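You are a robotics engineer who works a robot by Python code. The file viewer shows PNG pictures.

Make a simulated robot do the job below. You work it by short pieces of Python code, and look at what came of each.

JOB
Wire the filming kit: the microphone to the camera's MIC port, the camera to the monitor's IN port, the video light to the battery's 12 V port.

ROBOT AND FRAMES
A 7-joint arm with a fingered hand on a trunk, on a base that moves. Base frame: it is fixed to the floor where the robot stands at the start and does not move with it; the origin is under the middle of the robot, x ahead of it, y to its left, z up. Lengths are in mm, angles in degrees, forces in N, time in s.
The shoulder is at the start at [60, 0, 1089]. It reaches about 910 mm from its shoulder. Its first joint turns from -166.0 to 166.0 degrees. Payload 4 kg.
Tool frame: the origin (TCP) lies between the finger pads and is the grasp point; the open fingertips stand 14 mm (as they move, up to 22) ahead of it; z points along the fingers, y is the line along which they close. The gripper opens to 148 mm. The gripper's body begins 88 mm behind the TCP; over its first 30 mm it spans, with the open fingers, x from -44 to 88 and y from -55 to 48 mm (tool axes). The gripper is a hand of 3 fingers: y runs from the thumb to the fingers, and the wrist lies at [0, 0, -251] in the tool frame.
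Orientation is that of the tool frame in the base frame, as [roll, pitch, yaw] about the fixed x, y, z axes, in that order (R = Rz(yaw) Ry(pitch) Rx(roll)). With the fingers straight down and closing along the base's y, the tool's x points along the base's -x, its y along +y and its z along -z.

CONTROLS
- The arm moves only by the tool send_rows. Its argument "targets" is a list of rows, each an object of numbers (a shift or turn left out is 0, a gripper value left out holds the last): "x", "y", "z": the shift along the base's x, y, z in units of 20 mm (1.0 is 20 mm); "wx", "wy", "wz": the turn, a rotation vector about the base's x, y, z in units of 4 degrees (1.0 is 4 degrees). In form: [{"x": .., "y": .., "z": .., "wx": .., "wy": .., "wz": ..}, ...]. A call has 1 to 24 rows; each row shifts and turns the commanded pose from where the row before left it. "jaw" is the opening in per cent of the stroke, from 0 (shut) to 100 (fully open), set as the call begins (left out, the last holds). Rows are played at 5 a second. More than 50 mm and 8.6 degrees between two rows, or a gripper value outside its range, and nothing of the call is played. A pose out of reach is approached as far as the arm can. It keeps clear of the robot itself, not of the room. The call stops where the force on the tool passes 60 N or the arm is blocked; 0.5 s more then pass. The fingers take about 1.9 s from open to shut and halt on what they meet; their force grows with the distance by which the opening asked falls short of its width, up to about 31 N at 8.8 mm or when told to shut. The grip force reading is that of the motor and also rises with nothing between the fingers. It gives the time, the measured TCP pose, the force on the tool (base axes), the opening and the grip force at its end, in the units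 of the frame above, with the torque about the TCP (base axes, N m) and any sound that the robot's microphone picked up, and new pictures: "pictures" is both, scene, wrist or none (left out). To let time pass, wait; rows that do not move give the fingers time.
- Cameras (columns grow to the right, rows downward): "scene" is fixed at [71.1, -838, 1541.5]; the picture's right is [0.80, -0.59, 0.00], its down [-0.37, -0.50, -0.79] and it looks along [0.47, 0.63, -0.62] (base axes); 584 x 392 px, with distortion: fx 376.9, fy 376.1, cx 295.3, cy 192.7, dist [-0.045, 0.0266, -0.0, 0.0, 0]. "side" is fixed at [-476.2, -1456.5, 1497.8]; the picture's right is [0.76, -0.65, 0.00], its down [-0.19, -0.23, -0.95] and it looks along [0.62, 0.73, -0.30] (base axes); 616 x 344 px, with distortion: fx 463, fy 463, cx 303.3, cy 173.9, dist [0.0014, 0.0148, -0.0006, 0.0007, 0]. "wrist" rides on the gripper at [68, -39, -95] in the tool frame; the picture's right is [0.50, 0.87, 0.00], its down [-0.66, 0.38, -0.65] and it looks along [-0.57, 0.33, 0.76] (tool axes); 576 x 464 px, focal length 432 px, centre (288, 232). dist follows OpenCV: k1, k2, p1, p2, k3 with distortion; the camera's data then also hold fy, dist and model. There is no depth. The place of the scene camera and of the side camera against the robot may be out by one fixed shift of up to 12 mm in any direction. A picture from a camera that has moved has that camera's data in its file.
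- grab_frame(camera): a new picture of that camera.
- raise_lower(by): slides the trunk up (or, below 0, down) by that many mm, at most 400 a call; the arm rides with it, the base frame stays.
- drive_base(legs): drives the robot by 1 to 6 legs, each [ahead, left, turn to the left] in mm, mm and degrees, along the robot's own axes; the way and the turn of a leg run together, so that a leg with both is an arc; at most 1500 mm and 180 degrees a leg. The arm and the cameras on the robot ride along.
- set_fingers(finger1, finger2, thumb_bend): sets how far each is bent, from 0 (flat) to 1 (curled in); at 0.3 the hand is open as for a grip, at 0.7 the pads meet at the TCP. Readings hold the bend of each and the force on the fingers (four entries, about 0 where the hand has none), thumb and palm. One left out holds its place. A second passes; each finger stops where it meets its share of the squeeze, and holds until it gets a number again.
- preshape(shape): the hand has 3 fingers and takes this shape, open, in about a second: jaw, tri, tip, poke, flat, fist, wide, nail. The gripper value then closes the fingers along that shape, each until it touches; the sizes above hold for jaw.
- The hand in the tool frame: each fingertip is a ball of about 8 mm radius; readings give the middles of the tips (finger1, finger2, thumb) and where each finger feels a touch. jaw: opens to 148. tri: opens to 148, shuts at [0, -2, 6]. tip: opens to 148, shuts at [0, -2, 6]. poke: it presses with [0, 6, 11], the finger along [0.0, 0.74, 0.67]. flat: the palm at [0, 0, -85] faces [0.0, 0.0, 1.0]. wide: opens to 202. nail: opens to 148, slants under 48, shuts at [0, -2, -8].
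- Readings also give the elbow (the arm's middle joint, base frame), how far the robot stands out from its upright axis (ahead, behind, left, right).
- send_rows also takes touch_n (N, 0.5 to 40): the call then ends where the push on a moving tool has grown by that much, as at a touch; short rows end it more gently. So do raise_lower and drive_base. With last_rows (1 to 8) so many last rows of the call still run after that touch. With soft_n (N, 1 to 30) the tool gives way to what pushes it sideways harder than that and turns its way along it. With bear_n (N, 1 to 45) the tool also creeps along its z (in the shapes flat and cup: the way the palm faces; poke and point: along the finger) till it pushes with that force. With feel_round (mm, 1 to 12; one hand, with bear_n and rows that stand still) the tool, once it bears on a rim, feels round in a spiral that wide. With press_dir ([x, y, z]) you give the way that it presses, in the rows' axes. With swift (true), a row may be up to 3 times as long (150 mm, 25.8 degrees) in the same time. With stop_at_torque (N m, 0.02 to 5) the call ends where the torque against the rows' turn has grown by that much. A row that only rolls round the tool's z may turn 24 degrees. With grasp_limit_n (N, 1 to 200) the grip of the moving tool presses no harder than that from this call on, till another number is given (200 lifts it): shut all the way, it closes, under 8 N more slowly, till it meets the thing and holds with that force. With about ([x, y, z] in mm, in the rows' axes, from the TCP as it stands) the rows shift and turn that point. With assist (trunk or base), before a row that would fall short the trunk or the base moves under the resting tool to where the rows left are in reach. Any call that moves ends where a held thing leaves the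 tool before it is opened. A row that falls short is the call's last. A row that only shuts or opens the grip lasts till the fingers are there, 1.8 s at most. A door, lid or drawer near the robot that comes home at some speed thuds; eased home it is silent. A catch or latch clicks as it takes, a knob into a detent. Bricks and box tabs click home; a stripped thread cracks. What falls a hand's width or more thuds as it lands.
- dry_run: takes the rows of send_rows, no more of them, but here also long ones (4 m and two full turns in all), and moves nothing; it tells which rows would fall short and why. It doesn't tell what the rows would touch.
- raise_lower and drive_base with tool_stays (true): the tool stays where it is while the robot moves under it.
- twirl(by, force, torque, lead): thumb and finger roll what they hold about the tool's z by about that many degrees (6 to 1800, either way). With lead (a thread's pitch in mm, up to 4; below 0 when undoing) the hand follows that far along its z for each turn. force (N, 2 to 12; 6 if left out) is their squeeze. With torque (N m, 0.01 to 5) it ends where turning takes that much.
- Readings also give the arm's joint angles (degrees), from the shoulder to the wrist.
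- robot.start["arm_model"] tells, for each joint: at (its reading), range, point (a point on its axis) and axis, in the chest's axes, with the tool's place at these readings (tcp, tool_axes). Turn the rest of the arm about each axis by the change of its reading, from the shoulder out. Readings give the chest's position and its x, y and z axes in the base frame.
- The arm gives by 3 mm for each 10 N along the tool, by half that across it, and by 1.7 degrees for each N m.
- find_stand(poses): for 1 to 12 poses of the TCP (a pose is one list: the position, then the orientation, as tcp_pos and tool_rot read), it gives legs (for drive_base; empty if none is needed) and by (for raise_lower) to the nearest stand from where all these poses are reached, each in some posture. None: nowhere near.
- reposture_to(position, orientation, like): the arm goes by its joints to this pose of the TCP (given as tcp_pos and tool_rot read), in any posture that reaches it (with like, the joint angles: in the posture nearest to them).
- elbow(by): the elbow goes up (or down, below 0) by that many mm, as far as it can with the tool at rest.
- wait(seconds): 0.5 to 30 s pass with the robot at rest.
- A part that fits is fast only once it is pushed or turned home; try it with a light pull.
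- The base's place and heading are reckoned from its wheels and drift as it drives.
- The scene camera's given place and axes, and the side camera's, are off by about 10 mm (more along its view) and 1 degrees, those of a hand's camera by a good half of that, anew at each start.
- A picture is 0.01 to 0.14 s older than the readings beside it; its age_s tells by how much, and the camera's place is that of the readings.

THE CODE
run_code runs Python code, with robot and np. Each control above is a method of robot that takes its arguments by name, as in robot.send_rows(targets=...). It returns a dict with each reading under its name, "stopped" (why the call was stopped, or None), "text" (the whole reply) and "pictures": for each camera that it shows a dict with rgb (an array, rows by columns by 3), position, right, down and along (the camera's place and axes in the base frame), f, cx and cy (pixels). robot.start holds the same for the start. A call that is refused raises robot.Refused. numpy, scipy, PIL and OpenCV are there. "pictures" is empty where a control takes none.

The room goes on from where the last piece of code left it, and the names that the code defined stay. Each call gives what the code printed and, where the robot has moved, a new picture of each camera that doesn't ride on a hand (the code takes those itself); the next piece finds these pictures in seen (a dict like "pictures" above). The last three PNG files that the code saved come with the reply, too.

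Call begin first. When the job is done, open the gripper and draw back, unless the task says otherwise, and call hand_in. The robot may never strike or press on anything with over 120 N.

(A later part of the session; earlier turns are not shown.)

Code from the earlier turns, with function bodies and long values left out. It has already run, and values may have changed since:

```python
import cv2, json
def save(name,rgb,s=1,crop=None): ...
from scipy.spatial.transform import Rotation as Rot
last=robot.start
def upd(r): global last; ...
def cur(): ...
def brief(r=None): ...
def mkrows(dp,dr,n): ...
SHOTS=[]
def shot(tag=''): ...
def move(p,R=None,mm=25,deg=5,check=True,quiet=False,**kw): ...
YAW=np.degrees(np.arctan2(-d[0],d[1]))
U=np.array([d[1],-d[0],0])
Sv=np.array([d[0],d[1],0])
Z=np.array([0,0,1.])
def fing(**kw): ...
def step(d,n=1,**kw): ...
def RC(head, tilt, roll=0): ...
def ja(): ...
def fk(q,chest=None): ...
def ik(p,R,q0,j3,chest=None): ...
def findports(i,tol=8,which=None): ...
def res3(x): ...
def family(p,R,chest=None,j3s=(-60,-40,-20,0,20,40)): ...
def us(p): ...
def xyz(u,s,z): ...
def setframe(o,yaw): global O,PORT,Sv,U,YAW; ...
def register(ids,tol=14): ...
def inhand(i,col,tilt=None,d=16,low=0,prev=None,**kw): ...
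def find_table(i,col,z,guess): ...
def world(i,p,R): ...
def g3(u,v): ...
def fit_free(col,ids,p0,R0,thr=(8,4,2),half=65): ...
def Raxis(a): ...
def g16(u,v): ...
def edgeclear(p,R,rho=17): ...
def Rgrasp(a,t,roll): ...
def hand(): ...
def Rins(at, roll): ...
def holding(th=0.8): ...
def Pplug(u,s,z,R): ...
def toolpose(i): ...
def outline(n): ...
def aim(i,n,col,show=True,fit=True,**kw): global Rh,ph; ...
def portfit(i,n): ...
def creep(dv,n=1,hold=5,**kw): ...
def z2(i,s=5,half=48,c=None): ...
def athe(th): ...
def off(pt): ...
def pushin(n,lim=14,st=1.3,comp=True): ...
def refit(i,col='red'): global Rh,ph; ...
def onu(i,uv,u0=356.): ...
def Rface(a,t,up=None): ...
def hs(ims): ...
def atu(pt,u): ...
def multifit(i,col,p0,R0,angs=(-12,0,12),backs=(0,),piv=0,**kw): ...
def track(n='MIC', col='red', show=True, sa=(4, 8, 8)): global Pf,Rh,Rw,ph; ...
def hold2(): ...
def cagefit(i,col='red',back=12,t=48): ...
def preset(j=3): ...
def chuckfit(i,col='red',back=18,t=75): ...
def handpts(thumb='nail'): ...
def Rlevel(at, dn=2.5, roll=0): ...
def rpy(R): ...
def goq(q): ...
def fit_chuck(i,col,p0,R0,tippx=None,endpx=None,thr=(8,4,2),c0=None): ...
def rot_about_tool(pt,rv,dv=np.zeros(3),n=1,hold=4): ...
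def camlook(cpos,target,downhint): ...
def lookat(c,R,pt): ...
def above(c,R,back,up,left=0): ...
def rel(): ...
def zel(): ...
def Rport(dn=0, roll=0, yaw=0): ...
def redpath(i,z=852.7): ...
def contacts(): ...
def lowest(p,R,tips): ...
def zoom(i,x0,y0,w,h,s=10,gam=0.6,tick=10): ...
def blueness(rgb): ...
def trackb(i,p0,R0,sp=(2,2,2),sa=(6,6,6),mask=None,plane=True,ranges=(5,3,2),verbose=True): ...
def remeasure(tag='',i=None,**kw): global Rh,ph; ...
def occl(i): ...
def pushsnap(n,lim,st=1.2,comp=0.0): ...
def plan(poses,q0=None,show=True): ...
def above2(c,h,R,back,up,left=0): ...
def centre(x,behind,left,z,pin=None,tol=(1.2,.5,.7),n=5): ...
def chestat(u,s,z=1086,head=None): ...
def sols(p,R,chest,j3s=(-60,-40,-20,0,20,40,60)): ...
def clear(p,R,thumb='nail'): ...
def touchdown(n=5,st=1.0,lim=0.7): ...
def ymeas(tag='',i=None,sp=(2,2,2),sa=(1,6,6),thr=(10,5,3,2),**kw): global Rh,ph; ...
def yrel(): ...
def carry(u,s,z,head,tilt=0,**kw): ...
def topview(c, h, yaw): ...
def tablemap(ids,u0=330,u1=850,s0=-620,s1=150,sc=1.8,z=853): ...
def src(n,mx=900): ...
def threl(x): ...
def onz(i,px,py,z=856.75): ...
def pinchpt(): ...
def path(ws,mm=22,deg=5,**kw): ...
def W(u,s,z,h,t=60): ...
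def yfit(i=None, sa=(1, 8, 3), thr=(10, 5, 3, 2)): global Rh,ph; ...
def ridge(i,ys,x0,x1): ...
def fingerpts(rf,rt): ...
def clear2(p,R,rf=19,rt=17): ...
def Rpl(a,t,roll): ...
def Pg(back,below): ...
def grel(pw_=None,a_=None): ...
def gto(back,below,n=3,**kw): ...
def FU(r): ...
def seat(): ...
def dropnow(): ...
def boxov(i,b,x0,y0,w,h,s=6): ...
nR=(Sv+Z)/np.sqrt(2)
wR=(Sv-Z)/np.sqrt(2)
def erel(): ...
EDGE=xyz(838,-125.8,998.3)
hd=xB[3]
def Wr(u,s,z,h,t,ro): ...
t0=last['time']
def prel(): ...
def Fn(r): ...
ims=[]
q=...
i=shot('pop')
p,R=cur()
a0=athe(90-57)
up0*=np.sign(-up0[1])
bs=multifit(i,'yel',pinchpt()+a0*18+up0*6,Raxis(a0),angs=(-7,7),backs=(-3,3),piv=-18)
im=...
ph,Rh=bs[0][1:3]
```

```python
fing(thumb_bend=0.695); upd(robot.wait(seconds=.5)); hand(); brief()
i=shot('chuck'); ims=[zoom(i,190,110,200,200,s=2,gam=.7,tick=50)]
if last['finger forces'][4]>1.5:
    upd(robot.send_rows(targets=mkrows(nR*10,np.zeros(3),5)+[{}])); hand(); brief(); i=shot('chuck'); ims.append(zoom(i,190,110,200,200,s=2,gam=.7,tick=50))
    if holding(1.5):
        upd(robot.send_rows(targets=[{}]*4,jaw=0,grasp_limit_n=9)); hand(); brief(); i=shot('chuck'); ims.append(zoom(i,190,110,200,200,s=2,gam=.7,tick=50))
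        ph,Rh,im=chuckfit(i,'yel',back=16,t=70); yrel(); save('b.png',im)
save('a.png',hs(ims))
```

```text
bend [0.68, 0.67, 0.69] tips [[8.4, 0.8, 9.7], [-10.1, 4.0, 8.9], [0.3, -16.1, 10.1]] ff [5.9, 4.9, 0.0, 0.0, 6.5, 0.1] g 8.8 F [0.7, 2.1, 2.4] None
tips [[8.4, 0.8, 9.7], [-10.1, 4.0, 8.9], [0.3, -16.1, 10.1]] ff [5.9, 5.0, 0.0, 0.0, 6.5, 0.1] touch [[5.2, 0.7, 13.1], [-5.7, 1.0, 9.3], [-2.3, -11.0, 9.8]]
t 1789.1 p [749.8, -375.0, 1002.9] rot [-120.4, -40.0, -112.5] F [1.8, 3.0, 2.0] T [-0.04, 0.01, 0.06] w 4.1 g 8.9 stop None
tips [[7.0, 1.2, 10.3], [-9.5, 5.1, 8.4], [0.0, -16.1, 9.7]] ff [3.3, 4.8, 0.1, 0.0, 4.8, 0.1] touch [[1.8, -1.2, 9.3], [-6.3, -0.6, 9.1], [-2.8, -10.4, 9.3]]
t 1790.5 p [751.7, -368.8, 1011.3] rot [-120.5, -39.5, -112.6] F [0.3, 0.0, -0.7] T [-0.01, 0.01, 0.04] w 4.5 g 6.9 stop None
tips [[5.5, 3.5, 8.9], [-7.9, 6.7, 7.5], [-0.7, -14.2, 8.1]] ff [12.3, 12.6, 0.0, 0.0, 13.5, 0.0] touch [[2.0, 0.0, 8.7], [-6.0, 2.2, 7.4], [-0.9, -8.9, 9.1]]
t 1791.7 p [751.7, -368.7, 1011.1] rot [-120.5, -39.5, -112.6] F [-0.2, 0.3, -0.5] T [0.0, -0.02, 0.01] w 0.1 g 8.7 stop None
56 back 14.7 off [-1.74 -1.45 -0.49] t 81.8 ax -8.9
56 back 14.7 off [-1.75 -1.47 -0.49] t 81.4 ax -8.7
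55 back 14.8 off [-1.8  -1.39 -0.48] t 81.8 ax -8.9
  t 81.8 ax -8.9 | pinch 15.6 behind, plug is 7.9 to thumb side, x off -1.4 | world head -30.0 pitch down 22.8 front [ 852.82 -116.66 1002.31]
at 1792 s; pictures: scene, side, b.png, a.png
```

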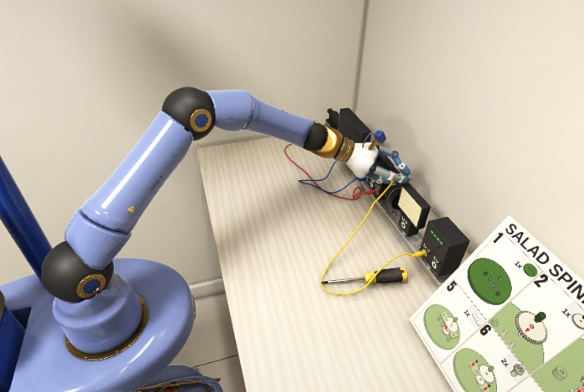

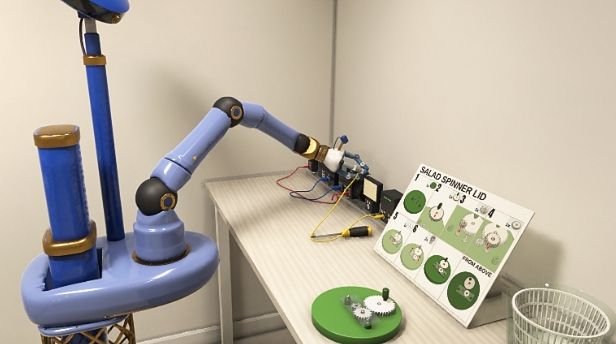

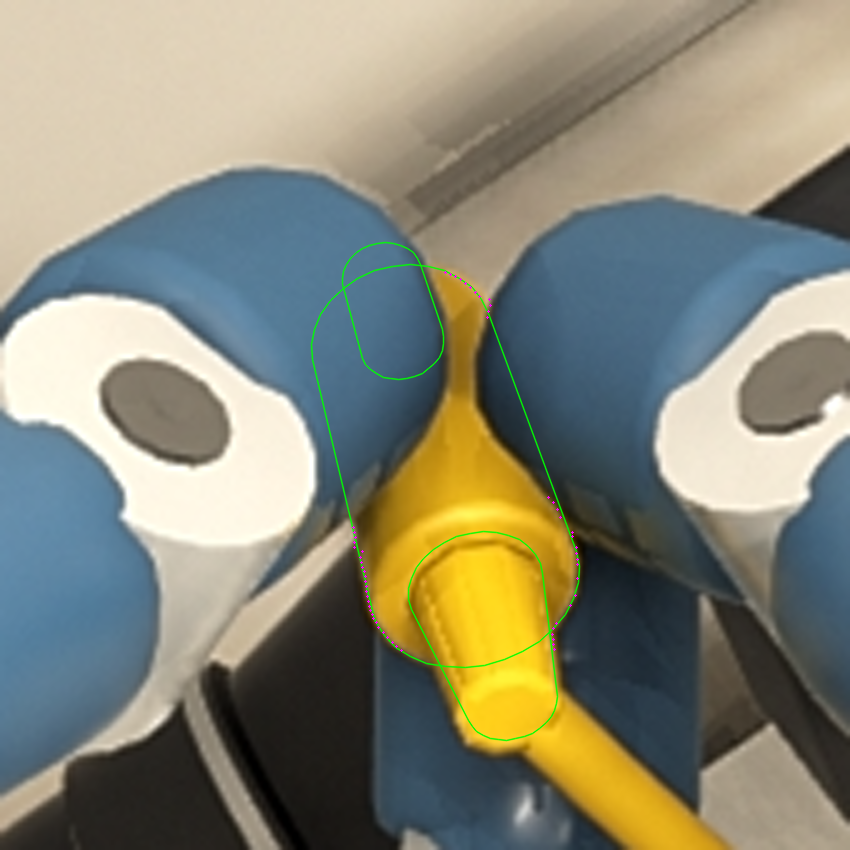

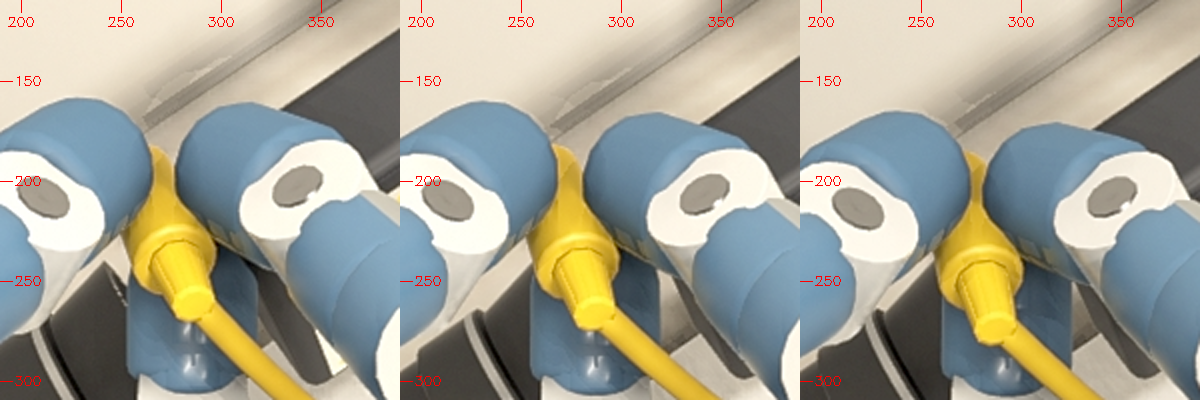

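```python
step(nR*12,3); step(-U*45,4); move(cur()[0]-U*25-Z*25-Sv*15,RC(YAW,62,-25),mm=10,deg=4,touch_n=4); hand(); ja()
i=shot('chuck'); ph,Rh,im=chuckfit(i,'yel',back=15,t=80); yrel()
def Rup(a_t,dn=0,roll=0):
    ax=np.cos(np.radians(dn))*U-np.sin(np.radians(dn))*Z; up=Rot.from_rotvec(ax*roll,degrees=True).apply(np.cross(ax,Sv)); 
    ut=np.array([0,-1.,0]); ut-=a_t*(ut@a_t); ut/=np.linalg.norm(ut)
    return np.c_[ax,up,np.cross(ax,up)]@np.c_[a_t,ut,np.cross(a_t,ut)].T
for ro in (0,15):
    R=Rup(Rh[:,0],3,ro); P_=Pplug(825,-176.2,900,R); print(ro,rpy(R),clear2(P_,R,9,13),'wrist',us(P_-251*R[:,2]).round(0)); print(sols(P_,R,None,(0,20,40,55)))
save('a.png',im)
```

```text
t 1792.6 p [754.2, -360.8, 1019.1] rot [-120.5, -39.5, -112.5] F [0.1, 0.0, 0.4] T [0.04, 0.01, -0.03] w 0.1 g 8.6 stop None
t 1793.9 p [710.6, -345.8, 1018.4] rot [-120.4, -39.5, -112.6] F [0.1, -0.8, 0.3] T [-0.03, 0.01, 0.0] w 0.1 g 8.7 stop None
t 1795.9 p [682.7, -353.3, 992.5] rot [-117.9, -25.3, -108.4] F [-0.8, 0.0, -0.2] T [-0.01, -0.02, -0.01] w 0.1 g 5.9 stop None
tips [[5.5, 3.5, 8.9], [-8.2, 7.4, 8.5], [0.1, -13.5, 8.0]] ff [9.8, 9.5, 0.1, 0.1, 10.0, 0.1] touch [[0.8, 1.1, 8.0], [-5.9, 2.9, 8.4], [-1.2, -8.6, 9.6]]
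J [-29.3, 33.2, -10.3, 103.6, -115.3, 30.8, -67.9] elbow [ 302.93 -141.18 1303.92]
62 back 15.3 off [-2.66 -1.32 -0.49] t 80.9 ax -6.0
62 back 15.1 off [-2.53 -1.42 -0.5 ] t 81.1 ax -6.2
59 back 15.0 off [-2.52 -1.42 -0.5 ] t 81.4 ax -6.4
  t 80.9 ax -6.0 | pinch 16.0 behind, plug is 7.7 to thumb side, x off -2.1 | world head -21.0 pitch down 19.6 front [ 783.52 -119.46  984.08]
0 [-101.9663261176005, -1.2649634126179556, -113.96404852612137] face 7.2 f2 d, table 20 palm, handle 49.5 f0 p wrist [ 557. -152.  952.]
[(0, '+', [-11, 51, 0, 103, -159, 54, -10], 5), (20, '-', [5, 53, 20, 103, 19, -58, 155], 17), (40, '-', [20, 60, 40, 103, 16, -63, 139], 33), (55, '-', [29, 70, 55, 103, 12, -66, 124], 43)]
15 [-103.64959261348993, 13.621135455528496, -114.936294103013] face 7.2 f2 d, table 18 f0 p, handle 45.8 cam wrist [ 557. -163.  957.]
[(40, '-', [21, 60, 40, 104, 14, -59, 155], 17), (55, '-', [31, 69, 55, 104, 11, -62, 139], 32)]
at 1796 s; pictures: scene, side, a.png
```

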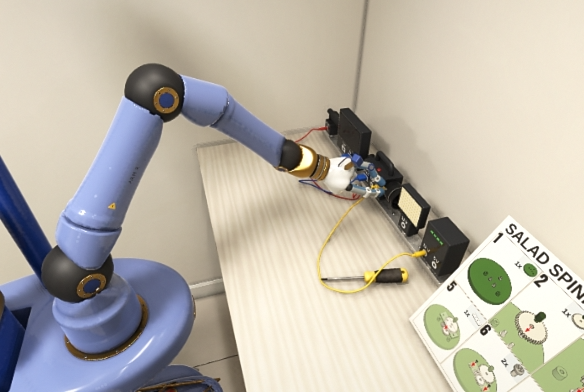

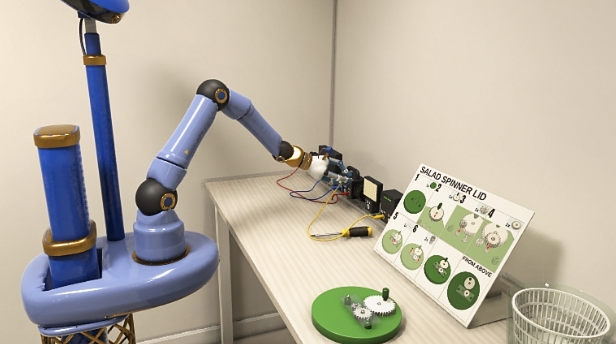

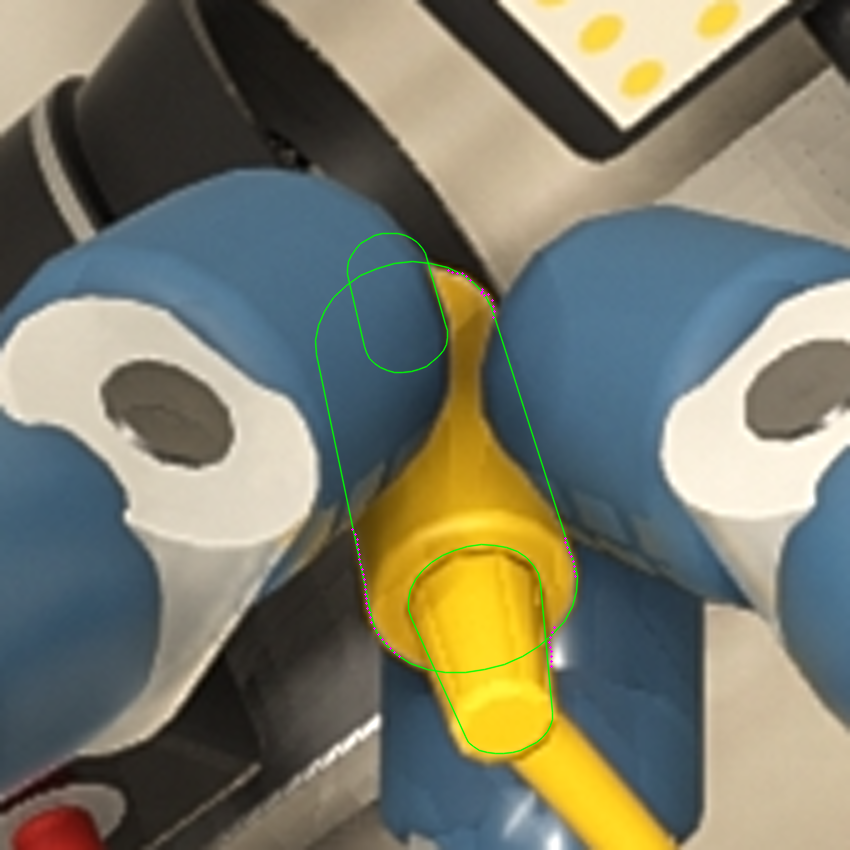

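```python
import inspect
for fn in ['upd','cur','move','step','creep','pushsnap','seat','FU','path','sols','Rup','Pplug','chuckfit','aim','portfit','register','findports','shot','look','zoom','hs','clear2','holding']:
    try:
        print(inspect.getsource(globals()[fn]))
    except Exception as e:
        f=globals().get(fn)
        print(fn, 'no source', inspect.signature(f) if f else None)
```

```text
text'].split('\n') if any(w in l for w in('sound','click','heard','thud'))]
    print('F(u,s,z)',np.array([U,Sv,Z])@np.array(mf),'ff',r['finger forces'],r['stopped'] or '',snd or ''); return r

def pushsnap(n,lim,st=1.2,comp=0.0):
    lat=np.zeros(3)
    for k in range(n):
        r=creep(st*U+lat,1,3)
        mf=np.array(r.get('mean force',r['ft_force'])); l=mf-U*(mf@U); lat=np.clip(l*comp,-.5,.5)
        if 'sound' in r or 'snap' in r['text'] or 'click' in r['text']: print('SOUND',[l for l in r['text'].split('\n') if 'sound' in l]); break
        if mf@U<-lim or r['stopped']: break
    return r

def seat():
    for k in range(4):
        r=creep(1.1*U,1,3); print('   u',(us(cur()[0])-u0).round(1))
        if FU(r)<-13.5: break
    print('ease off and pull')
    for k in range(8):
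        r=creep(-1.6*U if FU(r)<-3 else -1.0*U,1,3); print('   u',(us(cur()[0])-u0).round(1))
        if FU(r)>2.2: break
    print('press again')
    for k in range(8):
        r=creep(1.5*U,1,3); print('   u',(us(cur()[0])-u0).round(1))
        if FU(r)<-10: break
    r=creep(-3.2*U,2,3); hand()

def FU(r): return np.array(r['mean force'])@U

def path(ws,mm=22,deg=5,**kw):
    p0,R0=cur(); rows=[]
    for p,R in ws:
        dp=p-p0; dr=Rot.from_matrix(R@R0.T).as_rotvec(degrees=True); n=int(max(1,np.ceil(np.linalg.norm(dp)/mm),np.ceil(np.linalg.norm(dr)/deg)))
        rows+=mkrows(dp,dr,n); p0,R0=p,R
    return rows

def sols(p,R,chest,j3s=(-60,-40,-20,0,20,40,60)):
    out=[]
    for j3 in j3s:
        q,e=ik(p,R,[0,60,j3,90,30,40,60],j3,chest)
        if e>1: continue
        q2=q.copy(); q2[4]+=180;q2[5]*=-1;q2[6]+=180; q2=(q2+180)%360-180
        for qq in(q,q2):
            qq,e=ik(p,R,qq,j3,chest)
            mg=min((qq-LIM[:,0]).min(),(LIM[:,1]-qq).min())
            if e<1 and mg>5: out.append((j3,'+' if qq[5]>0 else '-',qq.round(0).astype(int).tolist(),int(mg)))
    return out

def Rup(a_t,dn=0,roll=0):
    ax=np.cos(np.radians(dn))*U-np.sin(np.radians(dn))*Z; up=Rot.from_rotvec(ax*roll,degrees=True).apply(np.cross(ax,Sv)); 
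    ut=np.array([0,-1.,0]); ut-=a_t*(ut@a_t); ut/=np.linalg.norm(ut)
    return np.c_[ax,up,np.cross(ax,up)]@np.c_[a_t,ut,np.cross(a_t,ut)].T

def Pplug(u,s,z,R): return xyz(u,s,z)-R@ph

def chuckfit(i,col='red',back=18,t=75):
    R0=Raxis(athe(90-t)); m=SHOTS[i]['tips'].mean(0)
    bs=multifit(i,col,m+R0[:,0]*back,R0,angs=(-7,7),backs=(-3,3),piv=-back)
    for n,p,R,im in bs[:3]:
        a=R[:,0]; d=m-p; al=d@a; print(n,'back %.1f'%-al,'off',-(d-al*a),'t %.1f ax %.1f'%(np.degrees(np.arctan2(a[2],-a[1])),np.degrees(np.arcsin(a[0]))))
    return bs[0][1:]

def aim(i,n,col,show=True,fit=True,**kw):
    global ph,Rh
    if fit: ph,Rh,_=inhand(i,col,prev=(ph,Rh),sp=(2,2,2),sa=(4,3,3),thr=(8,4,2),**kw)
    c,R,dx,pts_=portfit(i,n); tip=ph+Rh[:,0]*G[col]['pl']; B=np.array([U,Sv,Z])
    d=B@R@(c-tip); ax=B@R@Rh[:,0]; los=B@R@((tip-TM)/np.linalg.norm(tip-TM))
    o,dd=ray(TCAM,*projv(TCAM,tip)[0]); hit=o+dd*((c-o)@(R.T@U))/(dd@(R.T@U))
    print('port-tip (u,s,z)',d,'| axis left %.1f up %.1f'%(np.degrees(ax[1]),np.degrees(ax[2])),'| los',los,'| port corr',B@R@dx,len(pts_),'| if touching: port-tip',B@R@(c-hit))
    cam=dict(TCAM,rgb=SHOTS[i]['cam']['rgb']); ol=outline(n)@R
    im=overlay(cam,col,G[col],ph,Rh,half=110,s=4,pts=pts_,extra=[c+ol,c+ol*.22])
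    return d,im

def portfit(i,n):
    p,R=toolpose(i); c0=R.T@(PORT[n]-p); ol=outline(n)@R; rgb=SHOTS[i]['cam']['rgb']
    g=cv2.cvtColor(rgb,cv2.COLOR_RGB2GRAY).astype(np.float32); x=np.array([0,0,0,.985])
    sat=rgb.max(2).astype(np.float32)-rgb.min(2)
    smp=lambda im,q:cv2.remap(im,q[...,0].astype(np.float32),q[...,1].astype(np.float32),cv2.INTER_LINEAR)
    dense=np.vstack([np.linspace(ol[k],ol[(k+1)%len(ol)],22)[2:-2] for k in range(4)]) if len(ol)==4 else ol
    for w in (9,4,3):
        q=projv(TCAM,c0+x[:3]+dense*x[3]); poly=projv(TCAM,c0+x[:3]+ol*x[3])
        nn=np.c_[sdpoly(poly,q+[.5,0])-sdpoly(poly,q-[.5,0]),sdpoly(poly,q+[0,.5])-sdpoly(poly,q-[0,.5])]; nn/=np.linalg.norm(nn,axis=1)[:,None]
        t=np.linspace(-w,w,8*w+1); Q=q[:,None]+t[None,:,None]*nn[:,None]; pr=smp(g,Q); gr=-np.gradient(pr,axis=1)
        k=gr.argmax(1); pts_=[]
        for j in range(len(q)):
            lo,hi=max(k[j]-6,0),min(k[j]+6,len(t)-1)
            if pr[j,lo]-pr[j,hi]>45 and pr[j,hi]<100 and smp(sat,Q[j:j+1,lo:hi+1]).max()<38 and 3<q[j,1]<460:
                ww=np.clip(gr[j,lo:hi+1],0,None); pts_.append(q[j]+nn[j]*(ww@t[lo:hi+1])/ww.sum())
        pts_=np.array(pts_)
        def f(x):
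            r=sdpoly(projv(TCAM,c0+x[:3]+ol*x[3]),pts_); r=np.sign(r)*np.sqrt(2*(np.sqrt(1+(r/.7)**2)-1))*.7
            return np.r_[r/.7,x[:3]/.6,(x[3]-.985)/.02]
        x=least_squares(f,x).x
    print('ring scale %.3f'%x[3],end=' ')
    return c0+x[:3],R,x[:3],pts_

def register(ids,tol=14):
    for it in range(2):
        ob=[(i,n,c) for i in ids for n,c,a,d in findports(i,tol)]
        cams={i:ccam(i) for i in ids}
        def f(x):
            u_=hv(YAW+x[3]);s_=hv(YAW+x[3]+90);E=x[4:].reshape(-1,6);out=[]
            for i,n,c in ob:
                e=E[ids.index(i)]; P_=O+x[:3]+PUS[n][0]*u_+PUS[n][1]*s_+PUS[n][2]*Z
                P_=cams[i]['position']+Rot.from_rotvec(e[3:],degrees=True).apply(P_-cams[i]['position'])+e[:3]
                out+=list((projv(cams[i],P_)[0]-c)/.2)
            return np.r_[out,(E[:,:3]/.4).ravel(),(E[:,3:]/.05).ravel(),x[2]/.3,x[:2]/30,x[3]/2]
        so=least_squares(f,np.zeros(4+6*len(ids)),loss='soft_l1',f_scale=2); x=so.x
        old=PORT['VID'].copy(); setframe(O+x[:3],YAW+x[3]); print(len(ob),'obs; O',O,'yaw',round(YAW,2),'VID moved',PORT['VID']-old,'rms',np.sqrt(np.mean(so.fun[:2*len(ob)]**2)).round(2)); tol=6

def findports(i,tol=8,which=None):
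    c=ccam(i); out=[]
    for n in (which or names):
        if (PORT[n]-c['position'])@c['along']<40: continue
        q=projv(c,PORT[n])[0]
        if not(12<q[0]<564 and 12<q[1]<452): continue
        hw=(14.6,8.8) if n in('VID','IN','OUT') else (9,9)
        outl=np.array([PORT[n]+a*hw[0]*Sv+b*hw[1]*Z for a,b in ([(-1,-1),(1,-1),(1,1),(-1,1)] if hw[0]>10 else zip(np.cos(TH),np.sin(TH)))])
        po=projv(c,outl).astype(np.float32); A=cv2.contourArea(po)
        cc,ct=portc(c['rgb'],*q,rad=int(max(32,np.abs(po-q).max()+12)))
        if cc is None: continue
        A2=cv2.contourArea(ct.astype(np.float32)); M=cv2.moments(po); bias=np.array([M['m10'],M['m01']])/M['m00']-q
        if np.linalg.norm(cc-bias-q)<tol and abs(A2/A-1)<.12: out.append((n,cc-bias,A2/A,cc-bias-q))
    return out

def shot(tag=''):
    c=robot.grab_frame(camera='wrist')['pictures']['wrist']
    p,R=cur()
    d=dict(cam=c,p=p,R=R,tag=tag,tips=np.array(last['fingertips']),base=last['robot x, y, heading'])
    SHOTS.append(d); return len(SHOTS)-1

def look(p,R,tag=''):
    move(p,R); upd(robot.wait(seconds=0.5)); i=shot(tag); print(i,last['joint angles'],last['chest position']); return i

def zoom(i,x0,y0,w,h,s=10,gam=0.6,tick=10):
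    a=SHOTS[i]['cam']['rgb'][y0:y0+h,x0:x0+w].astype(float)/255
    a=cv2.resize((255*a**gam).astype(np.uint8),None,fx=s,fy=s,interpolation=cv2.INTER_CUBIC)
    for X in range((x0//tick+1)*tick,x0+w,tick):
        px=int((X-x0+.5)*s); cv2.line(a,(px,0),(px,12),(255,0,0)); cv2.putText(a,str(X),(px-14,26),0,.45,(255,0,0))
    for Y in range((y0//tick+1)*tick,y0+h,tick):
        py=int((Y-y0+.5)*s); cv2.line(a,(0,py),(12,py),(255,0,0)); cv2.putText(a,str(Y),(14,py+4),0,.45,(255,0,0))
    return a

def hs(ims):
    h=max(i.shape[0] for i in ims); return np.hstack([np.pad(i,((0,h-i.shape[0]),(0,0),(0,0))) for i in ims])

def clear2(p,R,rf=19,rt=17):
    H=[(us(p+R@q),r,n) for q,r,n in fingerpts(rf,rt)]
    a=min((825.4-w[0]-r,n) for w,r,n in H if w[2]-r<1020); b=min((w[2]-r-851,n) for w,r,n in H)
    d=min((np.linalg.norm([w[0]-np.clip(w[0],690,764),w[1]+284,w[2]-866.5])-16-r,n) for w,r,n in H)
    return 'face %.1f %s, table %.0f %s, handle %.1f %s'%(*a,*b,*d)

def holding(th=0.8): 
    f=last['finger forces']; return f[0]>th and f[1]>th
at 1796 s; pictures: none, as the robot has not moved
```

```python
ch=np.array(last['chest position'])
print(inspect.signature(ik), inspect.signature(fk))
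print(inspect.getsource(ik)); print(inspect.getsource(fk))
for roll in (0,-10):
  R=Rup(Rh[:,0],3,roll); p=Pplug(820,-176.2,900,R)
  print('roll',roll,us(p).round(0),rpy(R),clear2(p,R))
  for ds,dz,du in [(0,0,0),(-100,0,0),(-150,0,0),(0,-100,0),(-100,-100,0),(0,-200,0)]:
    s=[x for x in sols(p,R,ch+Sv*ds+Z*dz+U*du) if x[1]=='+']
    print(ds,dz,du,[(x[0],x[2],x[3]) for x in s if x[0] in(-20,0,20,40)])
```

```text
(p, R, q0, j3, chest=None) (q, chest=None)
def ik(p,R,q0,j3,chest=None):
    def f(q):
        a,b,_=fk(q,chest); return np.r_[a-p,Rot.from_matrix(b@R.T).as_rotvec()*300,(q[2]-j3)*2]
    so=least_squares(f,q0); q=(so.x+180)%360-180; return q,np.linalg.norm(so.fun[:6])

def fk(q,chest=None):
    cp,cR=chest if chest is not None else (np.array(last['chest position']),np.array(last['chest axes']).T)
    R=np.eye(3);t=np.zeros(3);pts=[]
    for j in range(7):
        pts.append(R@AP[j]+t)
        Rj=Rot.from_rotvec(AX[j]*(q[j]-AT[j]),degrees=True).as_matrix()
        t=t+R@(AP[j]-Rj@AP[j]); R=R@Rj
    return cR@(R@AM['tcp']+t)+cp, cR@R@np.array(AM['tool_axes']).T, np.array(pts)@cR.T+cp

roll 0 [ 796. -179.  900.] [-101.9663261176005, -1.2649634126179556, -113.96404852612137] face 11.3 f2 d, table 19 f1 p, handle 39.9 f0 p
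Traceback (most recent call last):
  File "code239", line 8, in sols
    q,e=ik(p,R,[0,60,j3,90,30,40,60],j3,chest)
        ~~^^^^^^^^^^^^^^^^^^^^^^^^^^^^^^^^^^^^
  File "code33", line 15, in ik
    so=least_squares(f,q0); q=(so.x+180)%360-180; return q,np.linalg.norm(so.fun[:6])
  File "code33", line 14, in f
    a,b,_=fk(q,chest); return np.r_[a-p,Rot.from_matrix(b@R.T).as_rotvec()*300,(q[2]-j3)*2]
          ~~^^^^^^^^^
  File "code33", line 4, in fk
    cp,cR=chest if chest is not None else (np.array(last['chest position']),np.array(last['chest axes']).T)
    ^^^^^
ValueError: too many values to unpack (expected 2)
at 1796 s; pictures: none, as the robot has not moved
```

```python
cR=np.array(last['chest axes']).T
for roll in (0,-10):
  R=Rup(Rh[:,0],3,roll); p=Pplug(820,-176.2,900,R)
  print('roll',roll,us(p).round(0),rpy(R),clear2(p,R))
  for ds,dz,du in [(0,0,0),(-100,0,0),(-150,0,0),(0,-100,0),(-100,-100,0),(0,-200,0)]:
    s=[x for x in sols(p,R,(ch+Sv*ds+Z*dz+U*du,cR),j3s=(-20,0,20,40)) if x[1]=='+']
    print(ds,dz,du,[(x[0],x[2],x[3]) for x in s])
```

```text
roll 0 [ 796. -179.  900.] [-101.9663261176005, -1.2649634126179556, -113.96404852612137] face 11.3 f2 d, table 19 f1 p, handle 39.9 f0 p
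0 0 0 [(-20, [-27, 53, -20, 105, -159, 50, 5], 5), (0, [-11, 51, 0, 105, -159, 55, -10], 5)]
-100 0 0 [(-20, [-37, 56, -20, 97, -141, 46, -5], 22), (0, [-23, 53, 0, 97, -144, 53, -18], 20), (20, [-8, 56, 20, 97, -148, 61, -31], 16), (40, [6, 63, 40, 97, -154, 68, -45], 10)]
-150 0 0 [(-20, [-42, 58, -20, 92, -132, 43, -12], 31), (0, [-28, 56, 0, 92, -136, 53, -24], 28), (20, [-14, 58, 20, 92, -141, 61, -35], 22), (40, [0, 64, 40, 92, -149, 69, -48], 14)]
0 -100 0 [(-20, [-26, 39, -20, 107, -158, 40, -2], 5), (0, [-11, 37, 0, 107, -155, 44, -16], 8), (20, [5, 39, 20, 107, -154, 49, -28], 10), (40, [20, 44, 40, 107, -153, 54, -42], 10)]
-100 -100 0 [(-20, [-37, 42, -20, 100, -138, 38, -16], 25), (0, [-23, 41, 0, 100, -138, 45, -27], 26), (20, [-8, 42, 20, 100, -139, 52, -38], 24), (40, [6, 48, 40, 100, -143, 60, -49], 21)]
0 -200 0 [(-20, [-27, 27, -20, 104, -152, 28, -14], 12), (0, [-11, 26, 0, 104, -146, 32, -27], 17), (20, [5, 27, 20, 104, -143, 36, -38], 20), (40, [20, 32, 40, 104, -141, 42, -49], 22)]
roll -10 [ 796. -179.  901.] [-100.9630789664135, -11.201428759568836, -113.54870148460829] face 11.3 f2 d, table 12 f1 p, handle 39.9 f0 p
0 0 0 [(-20, [-27, 54, -20, 104, -156, 51, -6], 8), (0, [-12, 51, 0, 104, -157, 56, -21], 7)]
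-100 0 0 [(-20, [-38, 56, -20, 97, -139, 47, -17], 25), (0, [-23, 54, 0, 97, -142, 55, -29], 22), (20, [-8, 56, 20, 97, -146, 63, -41], 17), (40, [5, 63, 40, 97, -153, 70, -55], 10)]
-150 0 0 [(-20, [-43, 59, -20, 91, -129, 45, -24], 34), (0, [-28, 57, 0, 91, -134, 54, -35], 29), (20, [-14, 59, 20, 91, -140, 63, -45], 23), (40, [-1, 65, 40, 91, -149, 71, -58], 15)]
0 -100 0 [(-20, [-27, 40, -20, 107, -155, 42, -14], 8), (0, [-12, 38, 0, 107, -153, 46, -27], 11), (20, [4, 40, 20, 107, -152, 51, -39], 11), (40, [19, 45, 40, 107, -153, 57, -52], 11)]
-100 -100 0 [(-20, [-38, 43, -20, 99, -135, 40, -27], 28), (0, [-23, 41, 0, 99, -136, 47, -38], 27), (20, [-8, 43, 20, 99, -138, 54, -48], 25), (40, [5, 49, 40, 99, -142, 62, -59], 21)]
0 -200 0 [(-20, [-27, 28, -20, 104, -149, 30, -26], 15), (0, [-12, 27, 0, 104, -144, 35, -38], 19), (20, [4, 28, 20, 104, -142, 39, -48], 22), (40, [19, 32, 40, 104, -141, 45, -59], 23)]
at 1796 s; pictures: none, as the robot has not moved
```

```python
a=robot.grab_frame(camera='scene')['pictures']['scene']['rgb']; b=robot.grab_frame(camera='side')['pictures']['side']['rgb']
from PIL import Image
Image.fromarray(cv2.resize(a,None,fx=2,fy=2,interpolation=cv2.INTER_CUBIC)).save('a.png')
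Image.fromarray(cv2.resize(b,None,fx=2,fy=2,interpolation=cv2.INTER_CUBIC)).save('b.png')
i=shot(); Image.fromarray(cv2.resize(SHOTS[i]['cam']['rgb'],None,fx=2,fy=2,interpolation=cv2.INTER_CUBIC)).save('c.png'); print(i)
print(sorted(set((round(us(np.r_[s['base'][:2],0])[0]),round(us(np.r_[s['base'][:2],0])[1])) for s in SHOTS)))
```

```text
469
[(-45, -235), (-42, -213), (2, 7), (20, -159), (21, -295), (22, -107), (33, -474), (35, -178), (36, -311), (36, 85), (41, 102), (48, -242)]
at 1796 s; pictures: a.png, b.png, c.png
```

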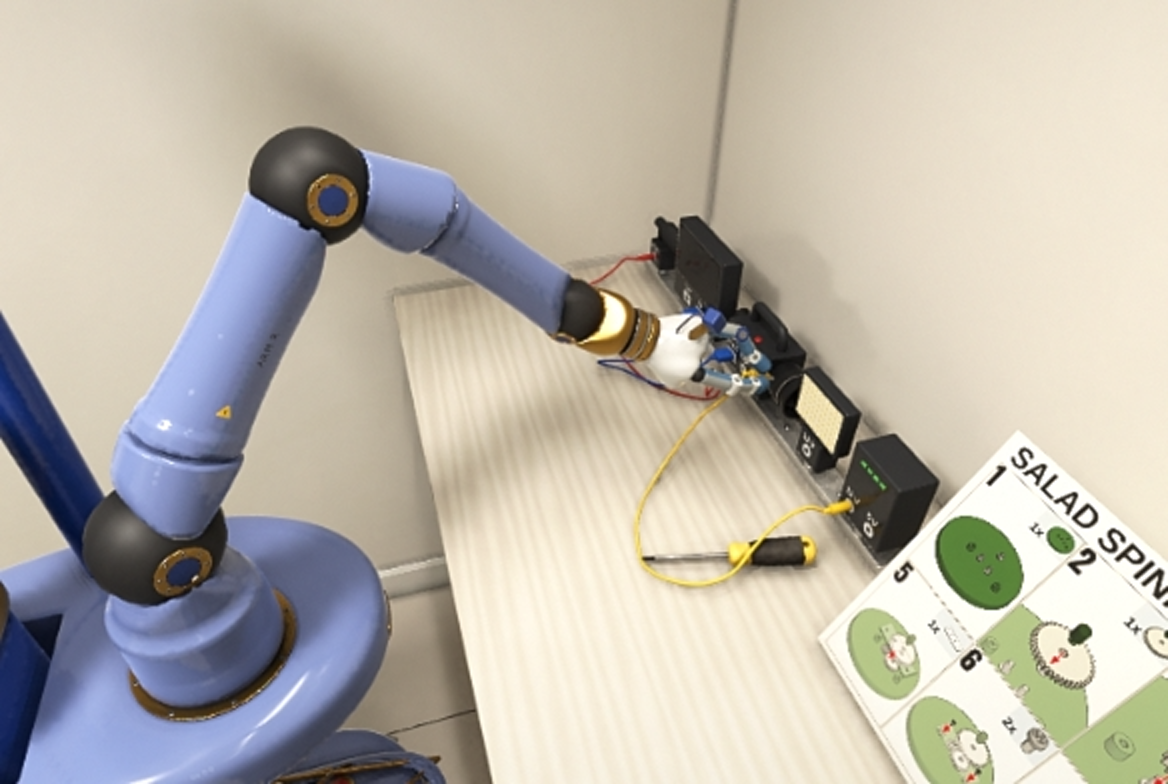

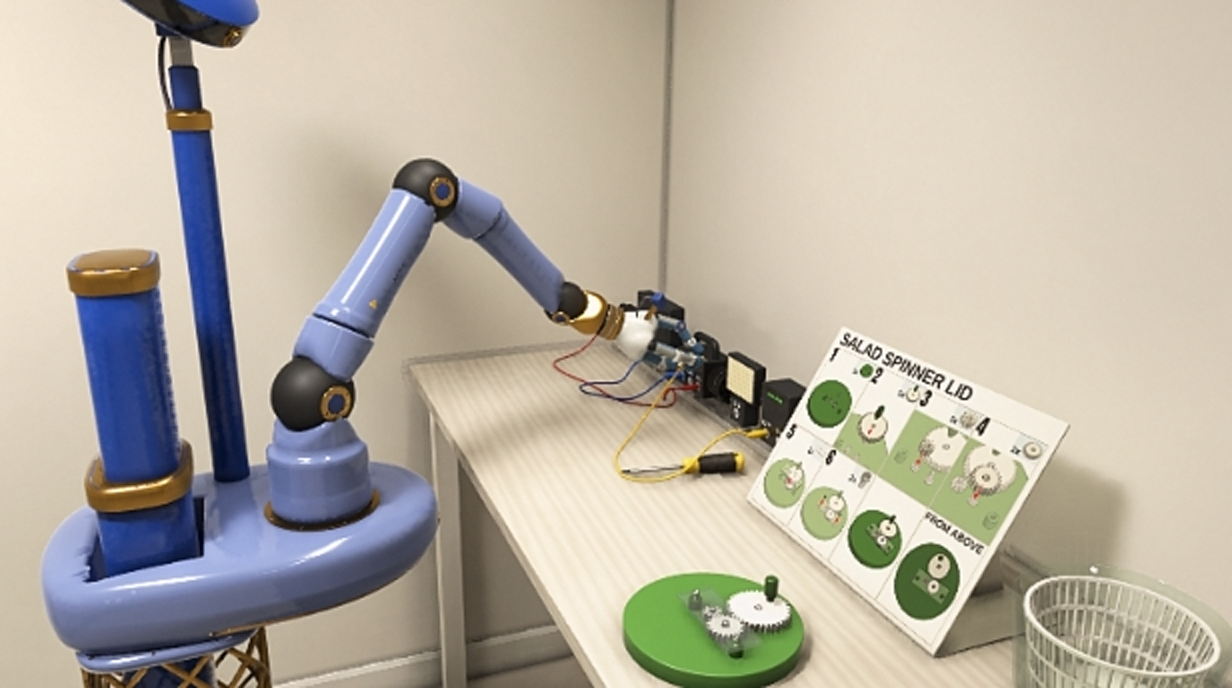

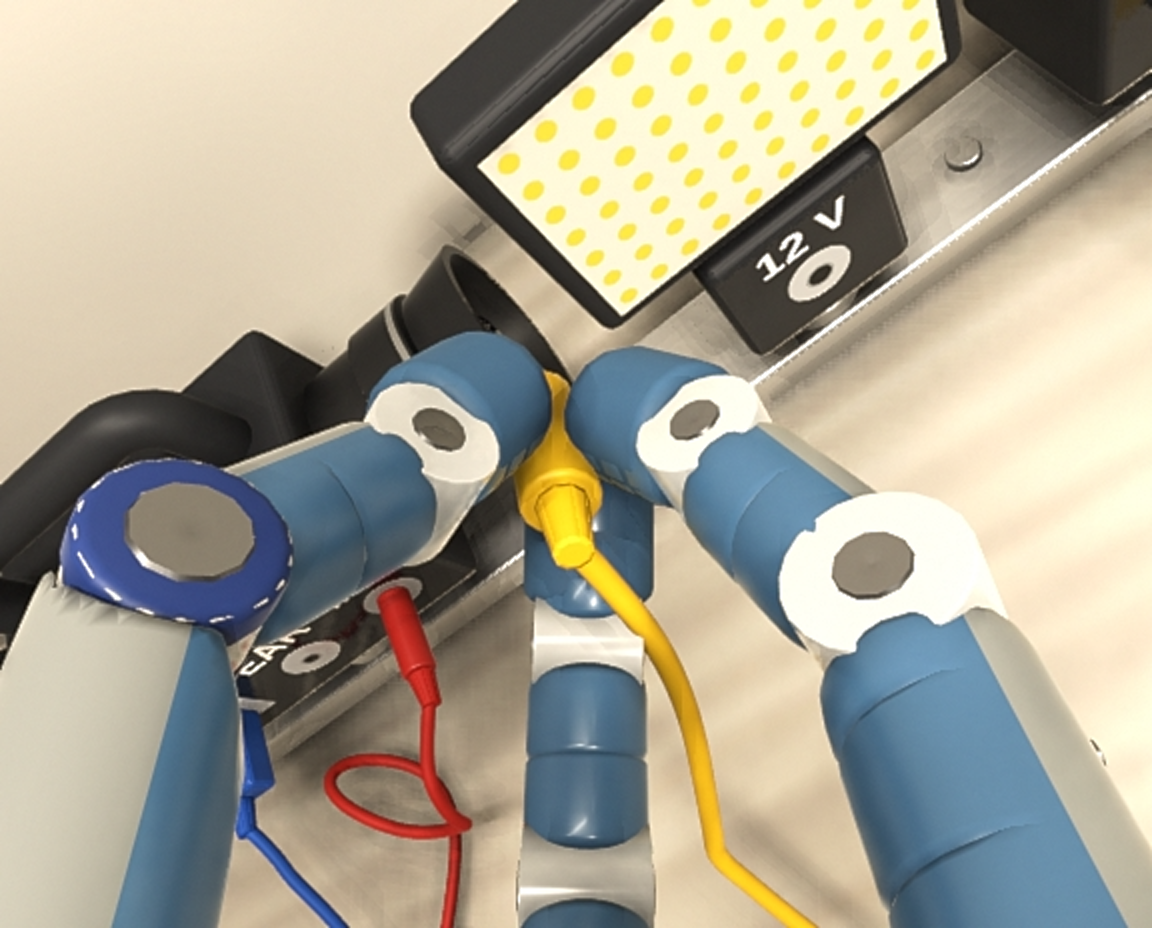

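```python
p,R=cur()
move(p-U*12-Z*15-Sv*15,R,mm=8)
r=upd(robot.drive_base(legs=[[-8,-100,0]],tool_stays=True)); print(r['stopped']); brief(); ja(); hand()
print(us(np.r_[last['robot x, y, heading'][:2],0]), last['chest position'])
i=shot(); save(SHOTS[i]['cam']['rgb'],'c.png') if False else Image.fromarray(cv2.resize(SHOTS[i]['cam']['rgb'],None,fx=2,fy=2,interpolation=cv2.INTER_CUBIC)).save('c.png'); print(i, findports(i,14))
```

```text
t 1797.0 p [666.3, -362.4, 979.2] rot [-117.8, -25.4, -108.2] F [0.0, 0.2, 0.4] T [0.01, -0.01, 0.0] w 0.1 g 6.2 stop None
None
t 1799.6 p [667.6, -363.0, 978.2] rot [-117.9, -25.3, -108.4] F [0.3, -0.4, -0.3] T [0.02, -0.01, 0.0] w 0.1 g 6.5 stop None
J [-36.0, 39.1, -7.4, 95.5, -101.6, 37.0, -77.0] elbow [ 299.25 -203.58 1288.52]
tips [[5.5, 3.5, 8.9], [-8.2, 7.4, 8.5], [0.1, -13.5, 8.0]] ff [9.7, 9.4, 0.0, 0.1, 10.0, 0.1] touch [[1.0, 1.0, 7.5], [-6.1, 3.1, 7.9], [-1.1, -8.4, 8.5]]
[  42.53 -332.5    -0.18] [-68.9, -339.4, 1045.1]
470 [('L', array([363.61, 125.9 ]), 0.9570801602351505, array([-1.47,  1.49]))]
at 1800 s; pictures: scene, side, c.png
```

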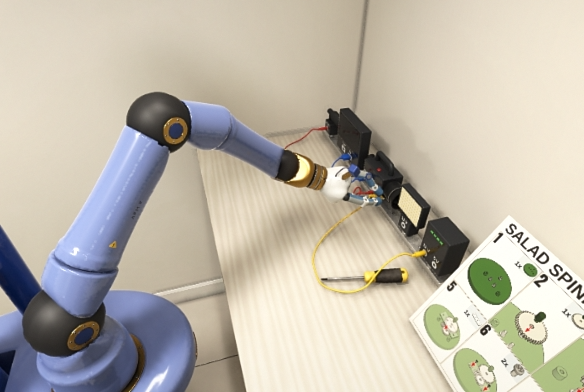

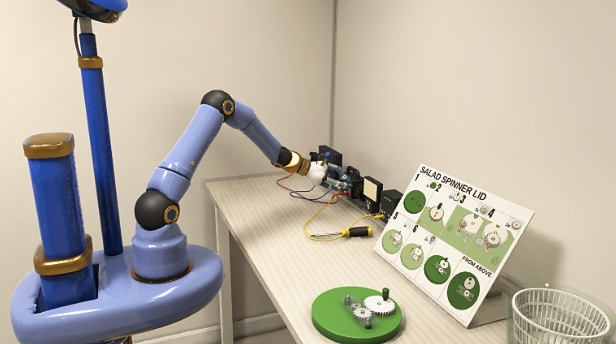

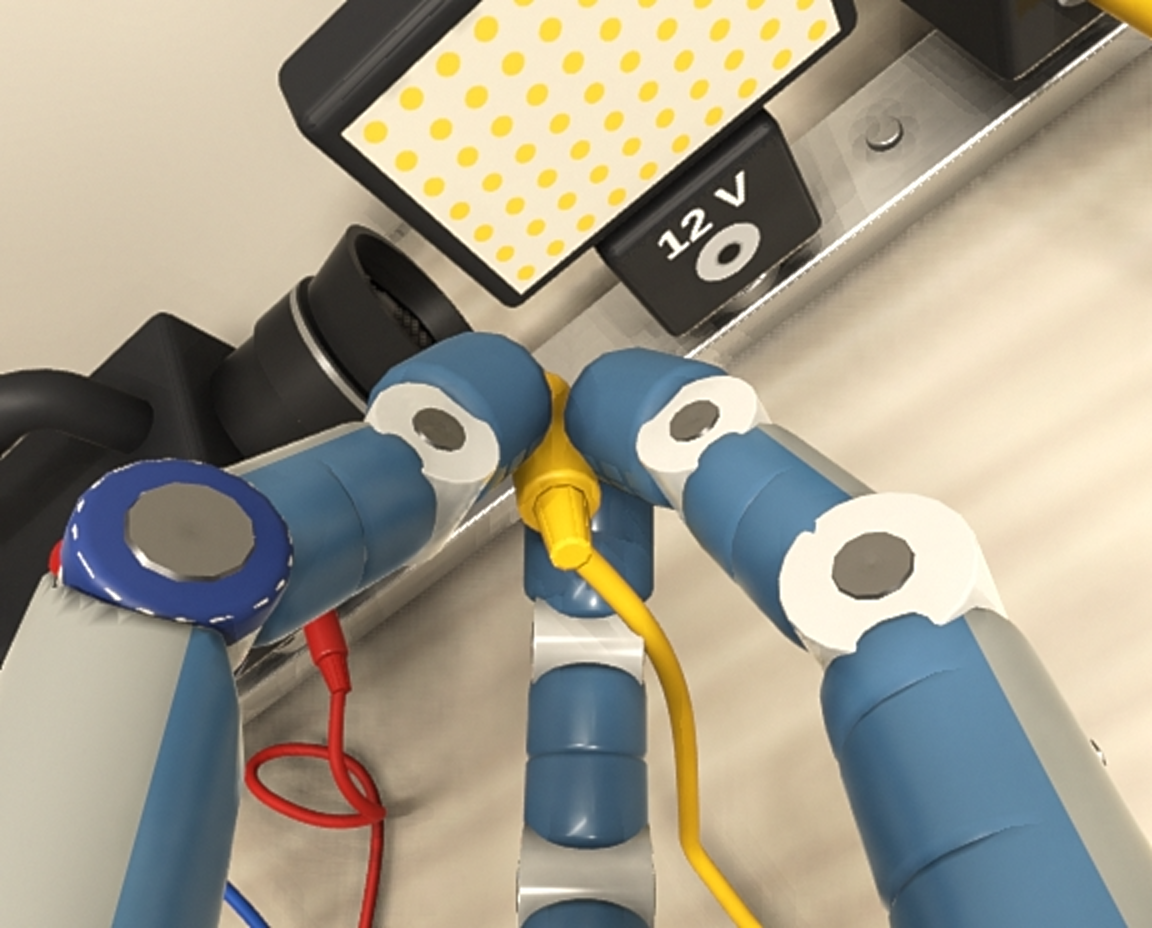

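```python
R=Rup(Rh[:,0],3,0); p0,R0=cur()
Rm=Rot.from_rotvec(Rot.from_matrix(R@R0.T).as_rotvec()*.6).as_matrix()@R0
ws=[(Pplug(770,-165,940,Rm),Rm),(Pplug(775,-176.2,908,R),R)]
for p_,R_ in ws: print(clear2(p_,R_))
rows=path(ws,mm=8,deg=2.5); print(len(rows))
for k in range(0,len(rows),24): 
    print(robot.dry_run(targets=rows[:24])['text'][:400]); break
```

```text
face 59.3 f2 d, table 60 f1 p, handle 76.8 f0 p
face 56.3 f2 d, table 27 f1 p, handle 42.5 f0 p
12
every row is in reach
fingertips at the last pose, as now bent (base frame): [[660.0, -414.0, 904.0], [664.0, -400.0, 900.0], [664.0, -409.0, 920.0]]
at 1800 s; pictures: scene, side
```

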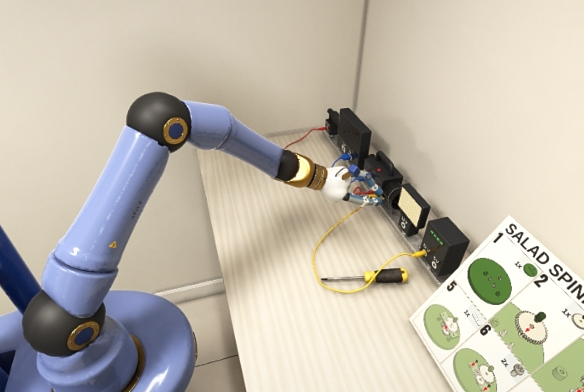

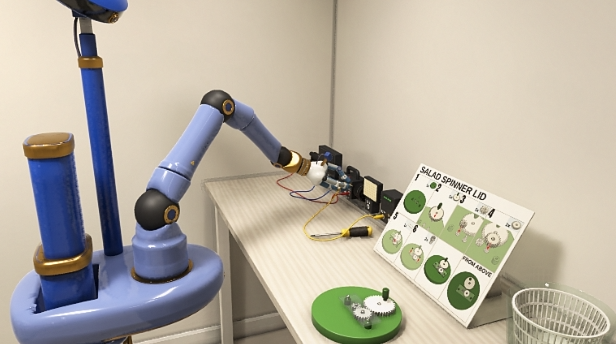

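```python
r=upd(robot.send_rows(targets=rows+[{}]*2,touch_n=5)); brief(); ja(); hand()
i=shot(); print(i, findports(i,14))
Image.fromarray(cv2.resize(SHOTS[i]['cam']['rgb'],None,fx=2,fy=2,interpolation=cv2.INTER_CUBIC)).save('c.png')
p,R=cur(); print(us(p+R@ph))
```

```text
t 1803.6 p [654.4, -404.2, 909.5] rot [-102.0, -1.2, -113.7] F [0.7, 0.6, -0.6] T [0.04, -0.03, 0.01] w 0.1 g 6.4 stop None
J [-26.1, 48.7, -2.1, 106.7, -143.4, 56.6, -14.7] elbow [ 348.08 -215.03 1241.72]
tips [[4.1, 3.1, 7.8], [-7.8, 8.0, 7.7], [0.1, -13.5, 8.0]] ff [8.2, 8.3, 0.1, 0.0, 9.7, 0.0] touch [[0.4, -0.7, 8.1], [-6.4, 3.1, 7.9], [-2.1, -9.3, 7.5]]
471 [('L', array([261.88, 133.36]), 0.9558028012582754, array([-0.05,  2.49]))]
[ 773.71 -175.46  908.92]
at 1804 s; pictures: scene, side, c.png
```

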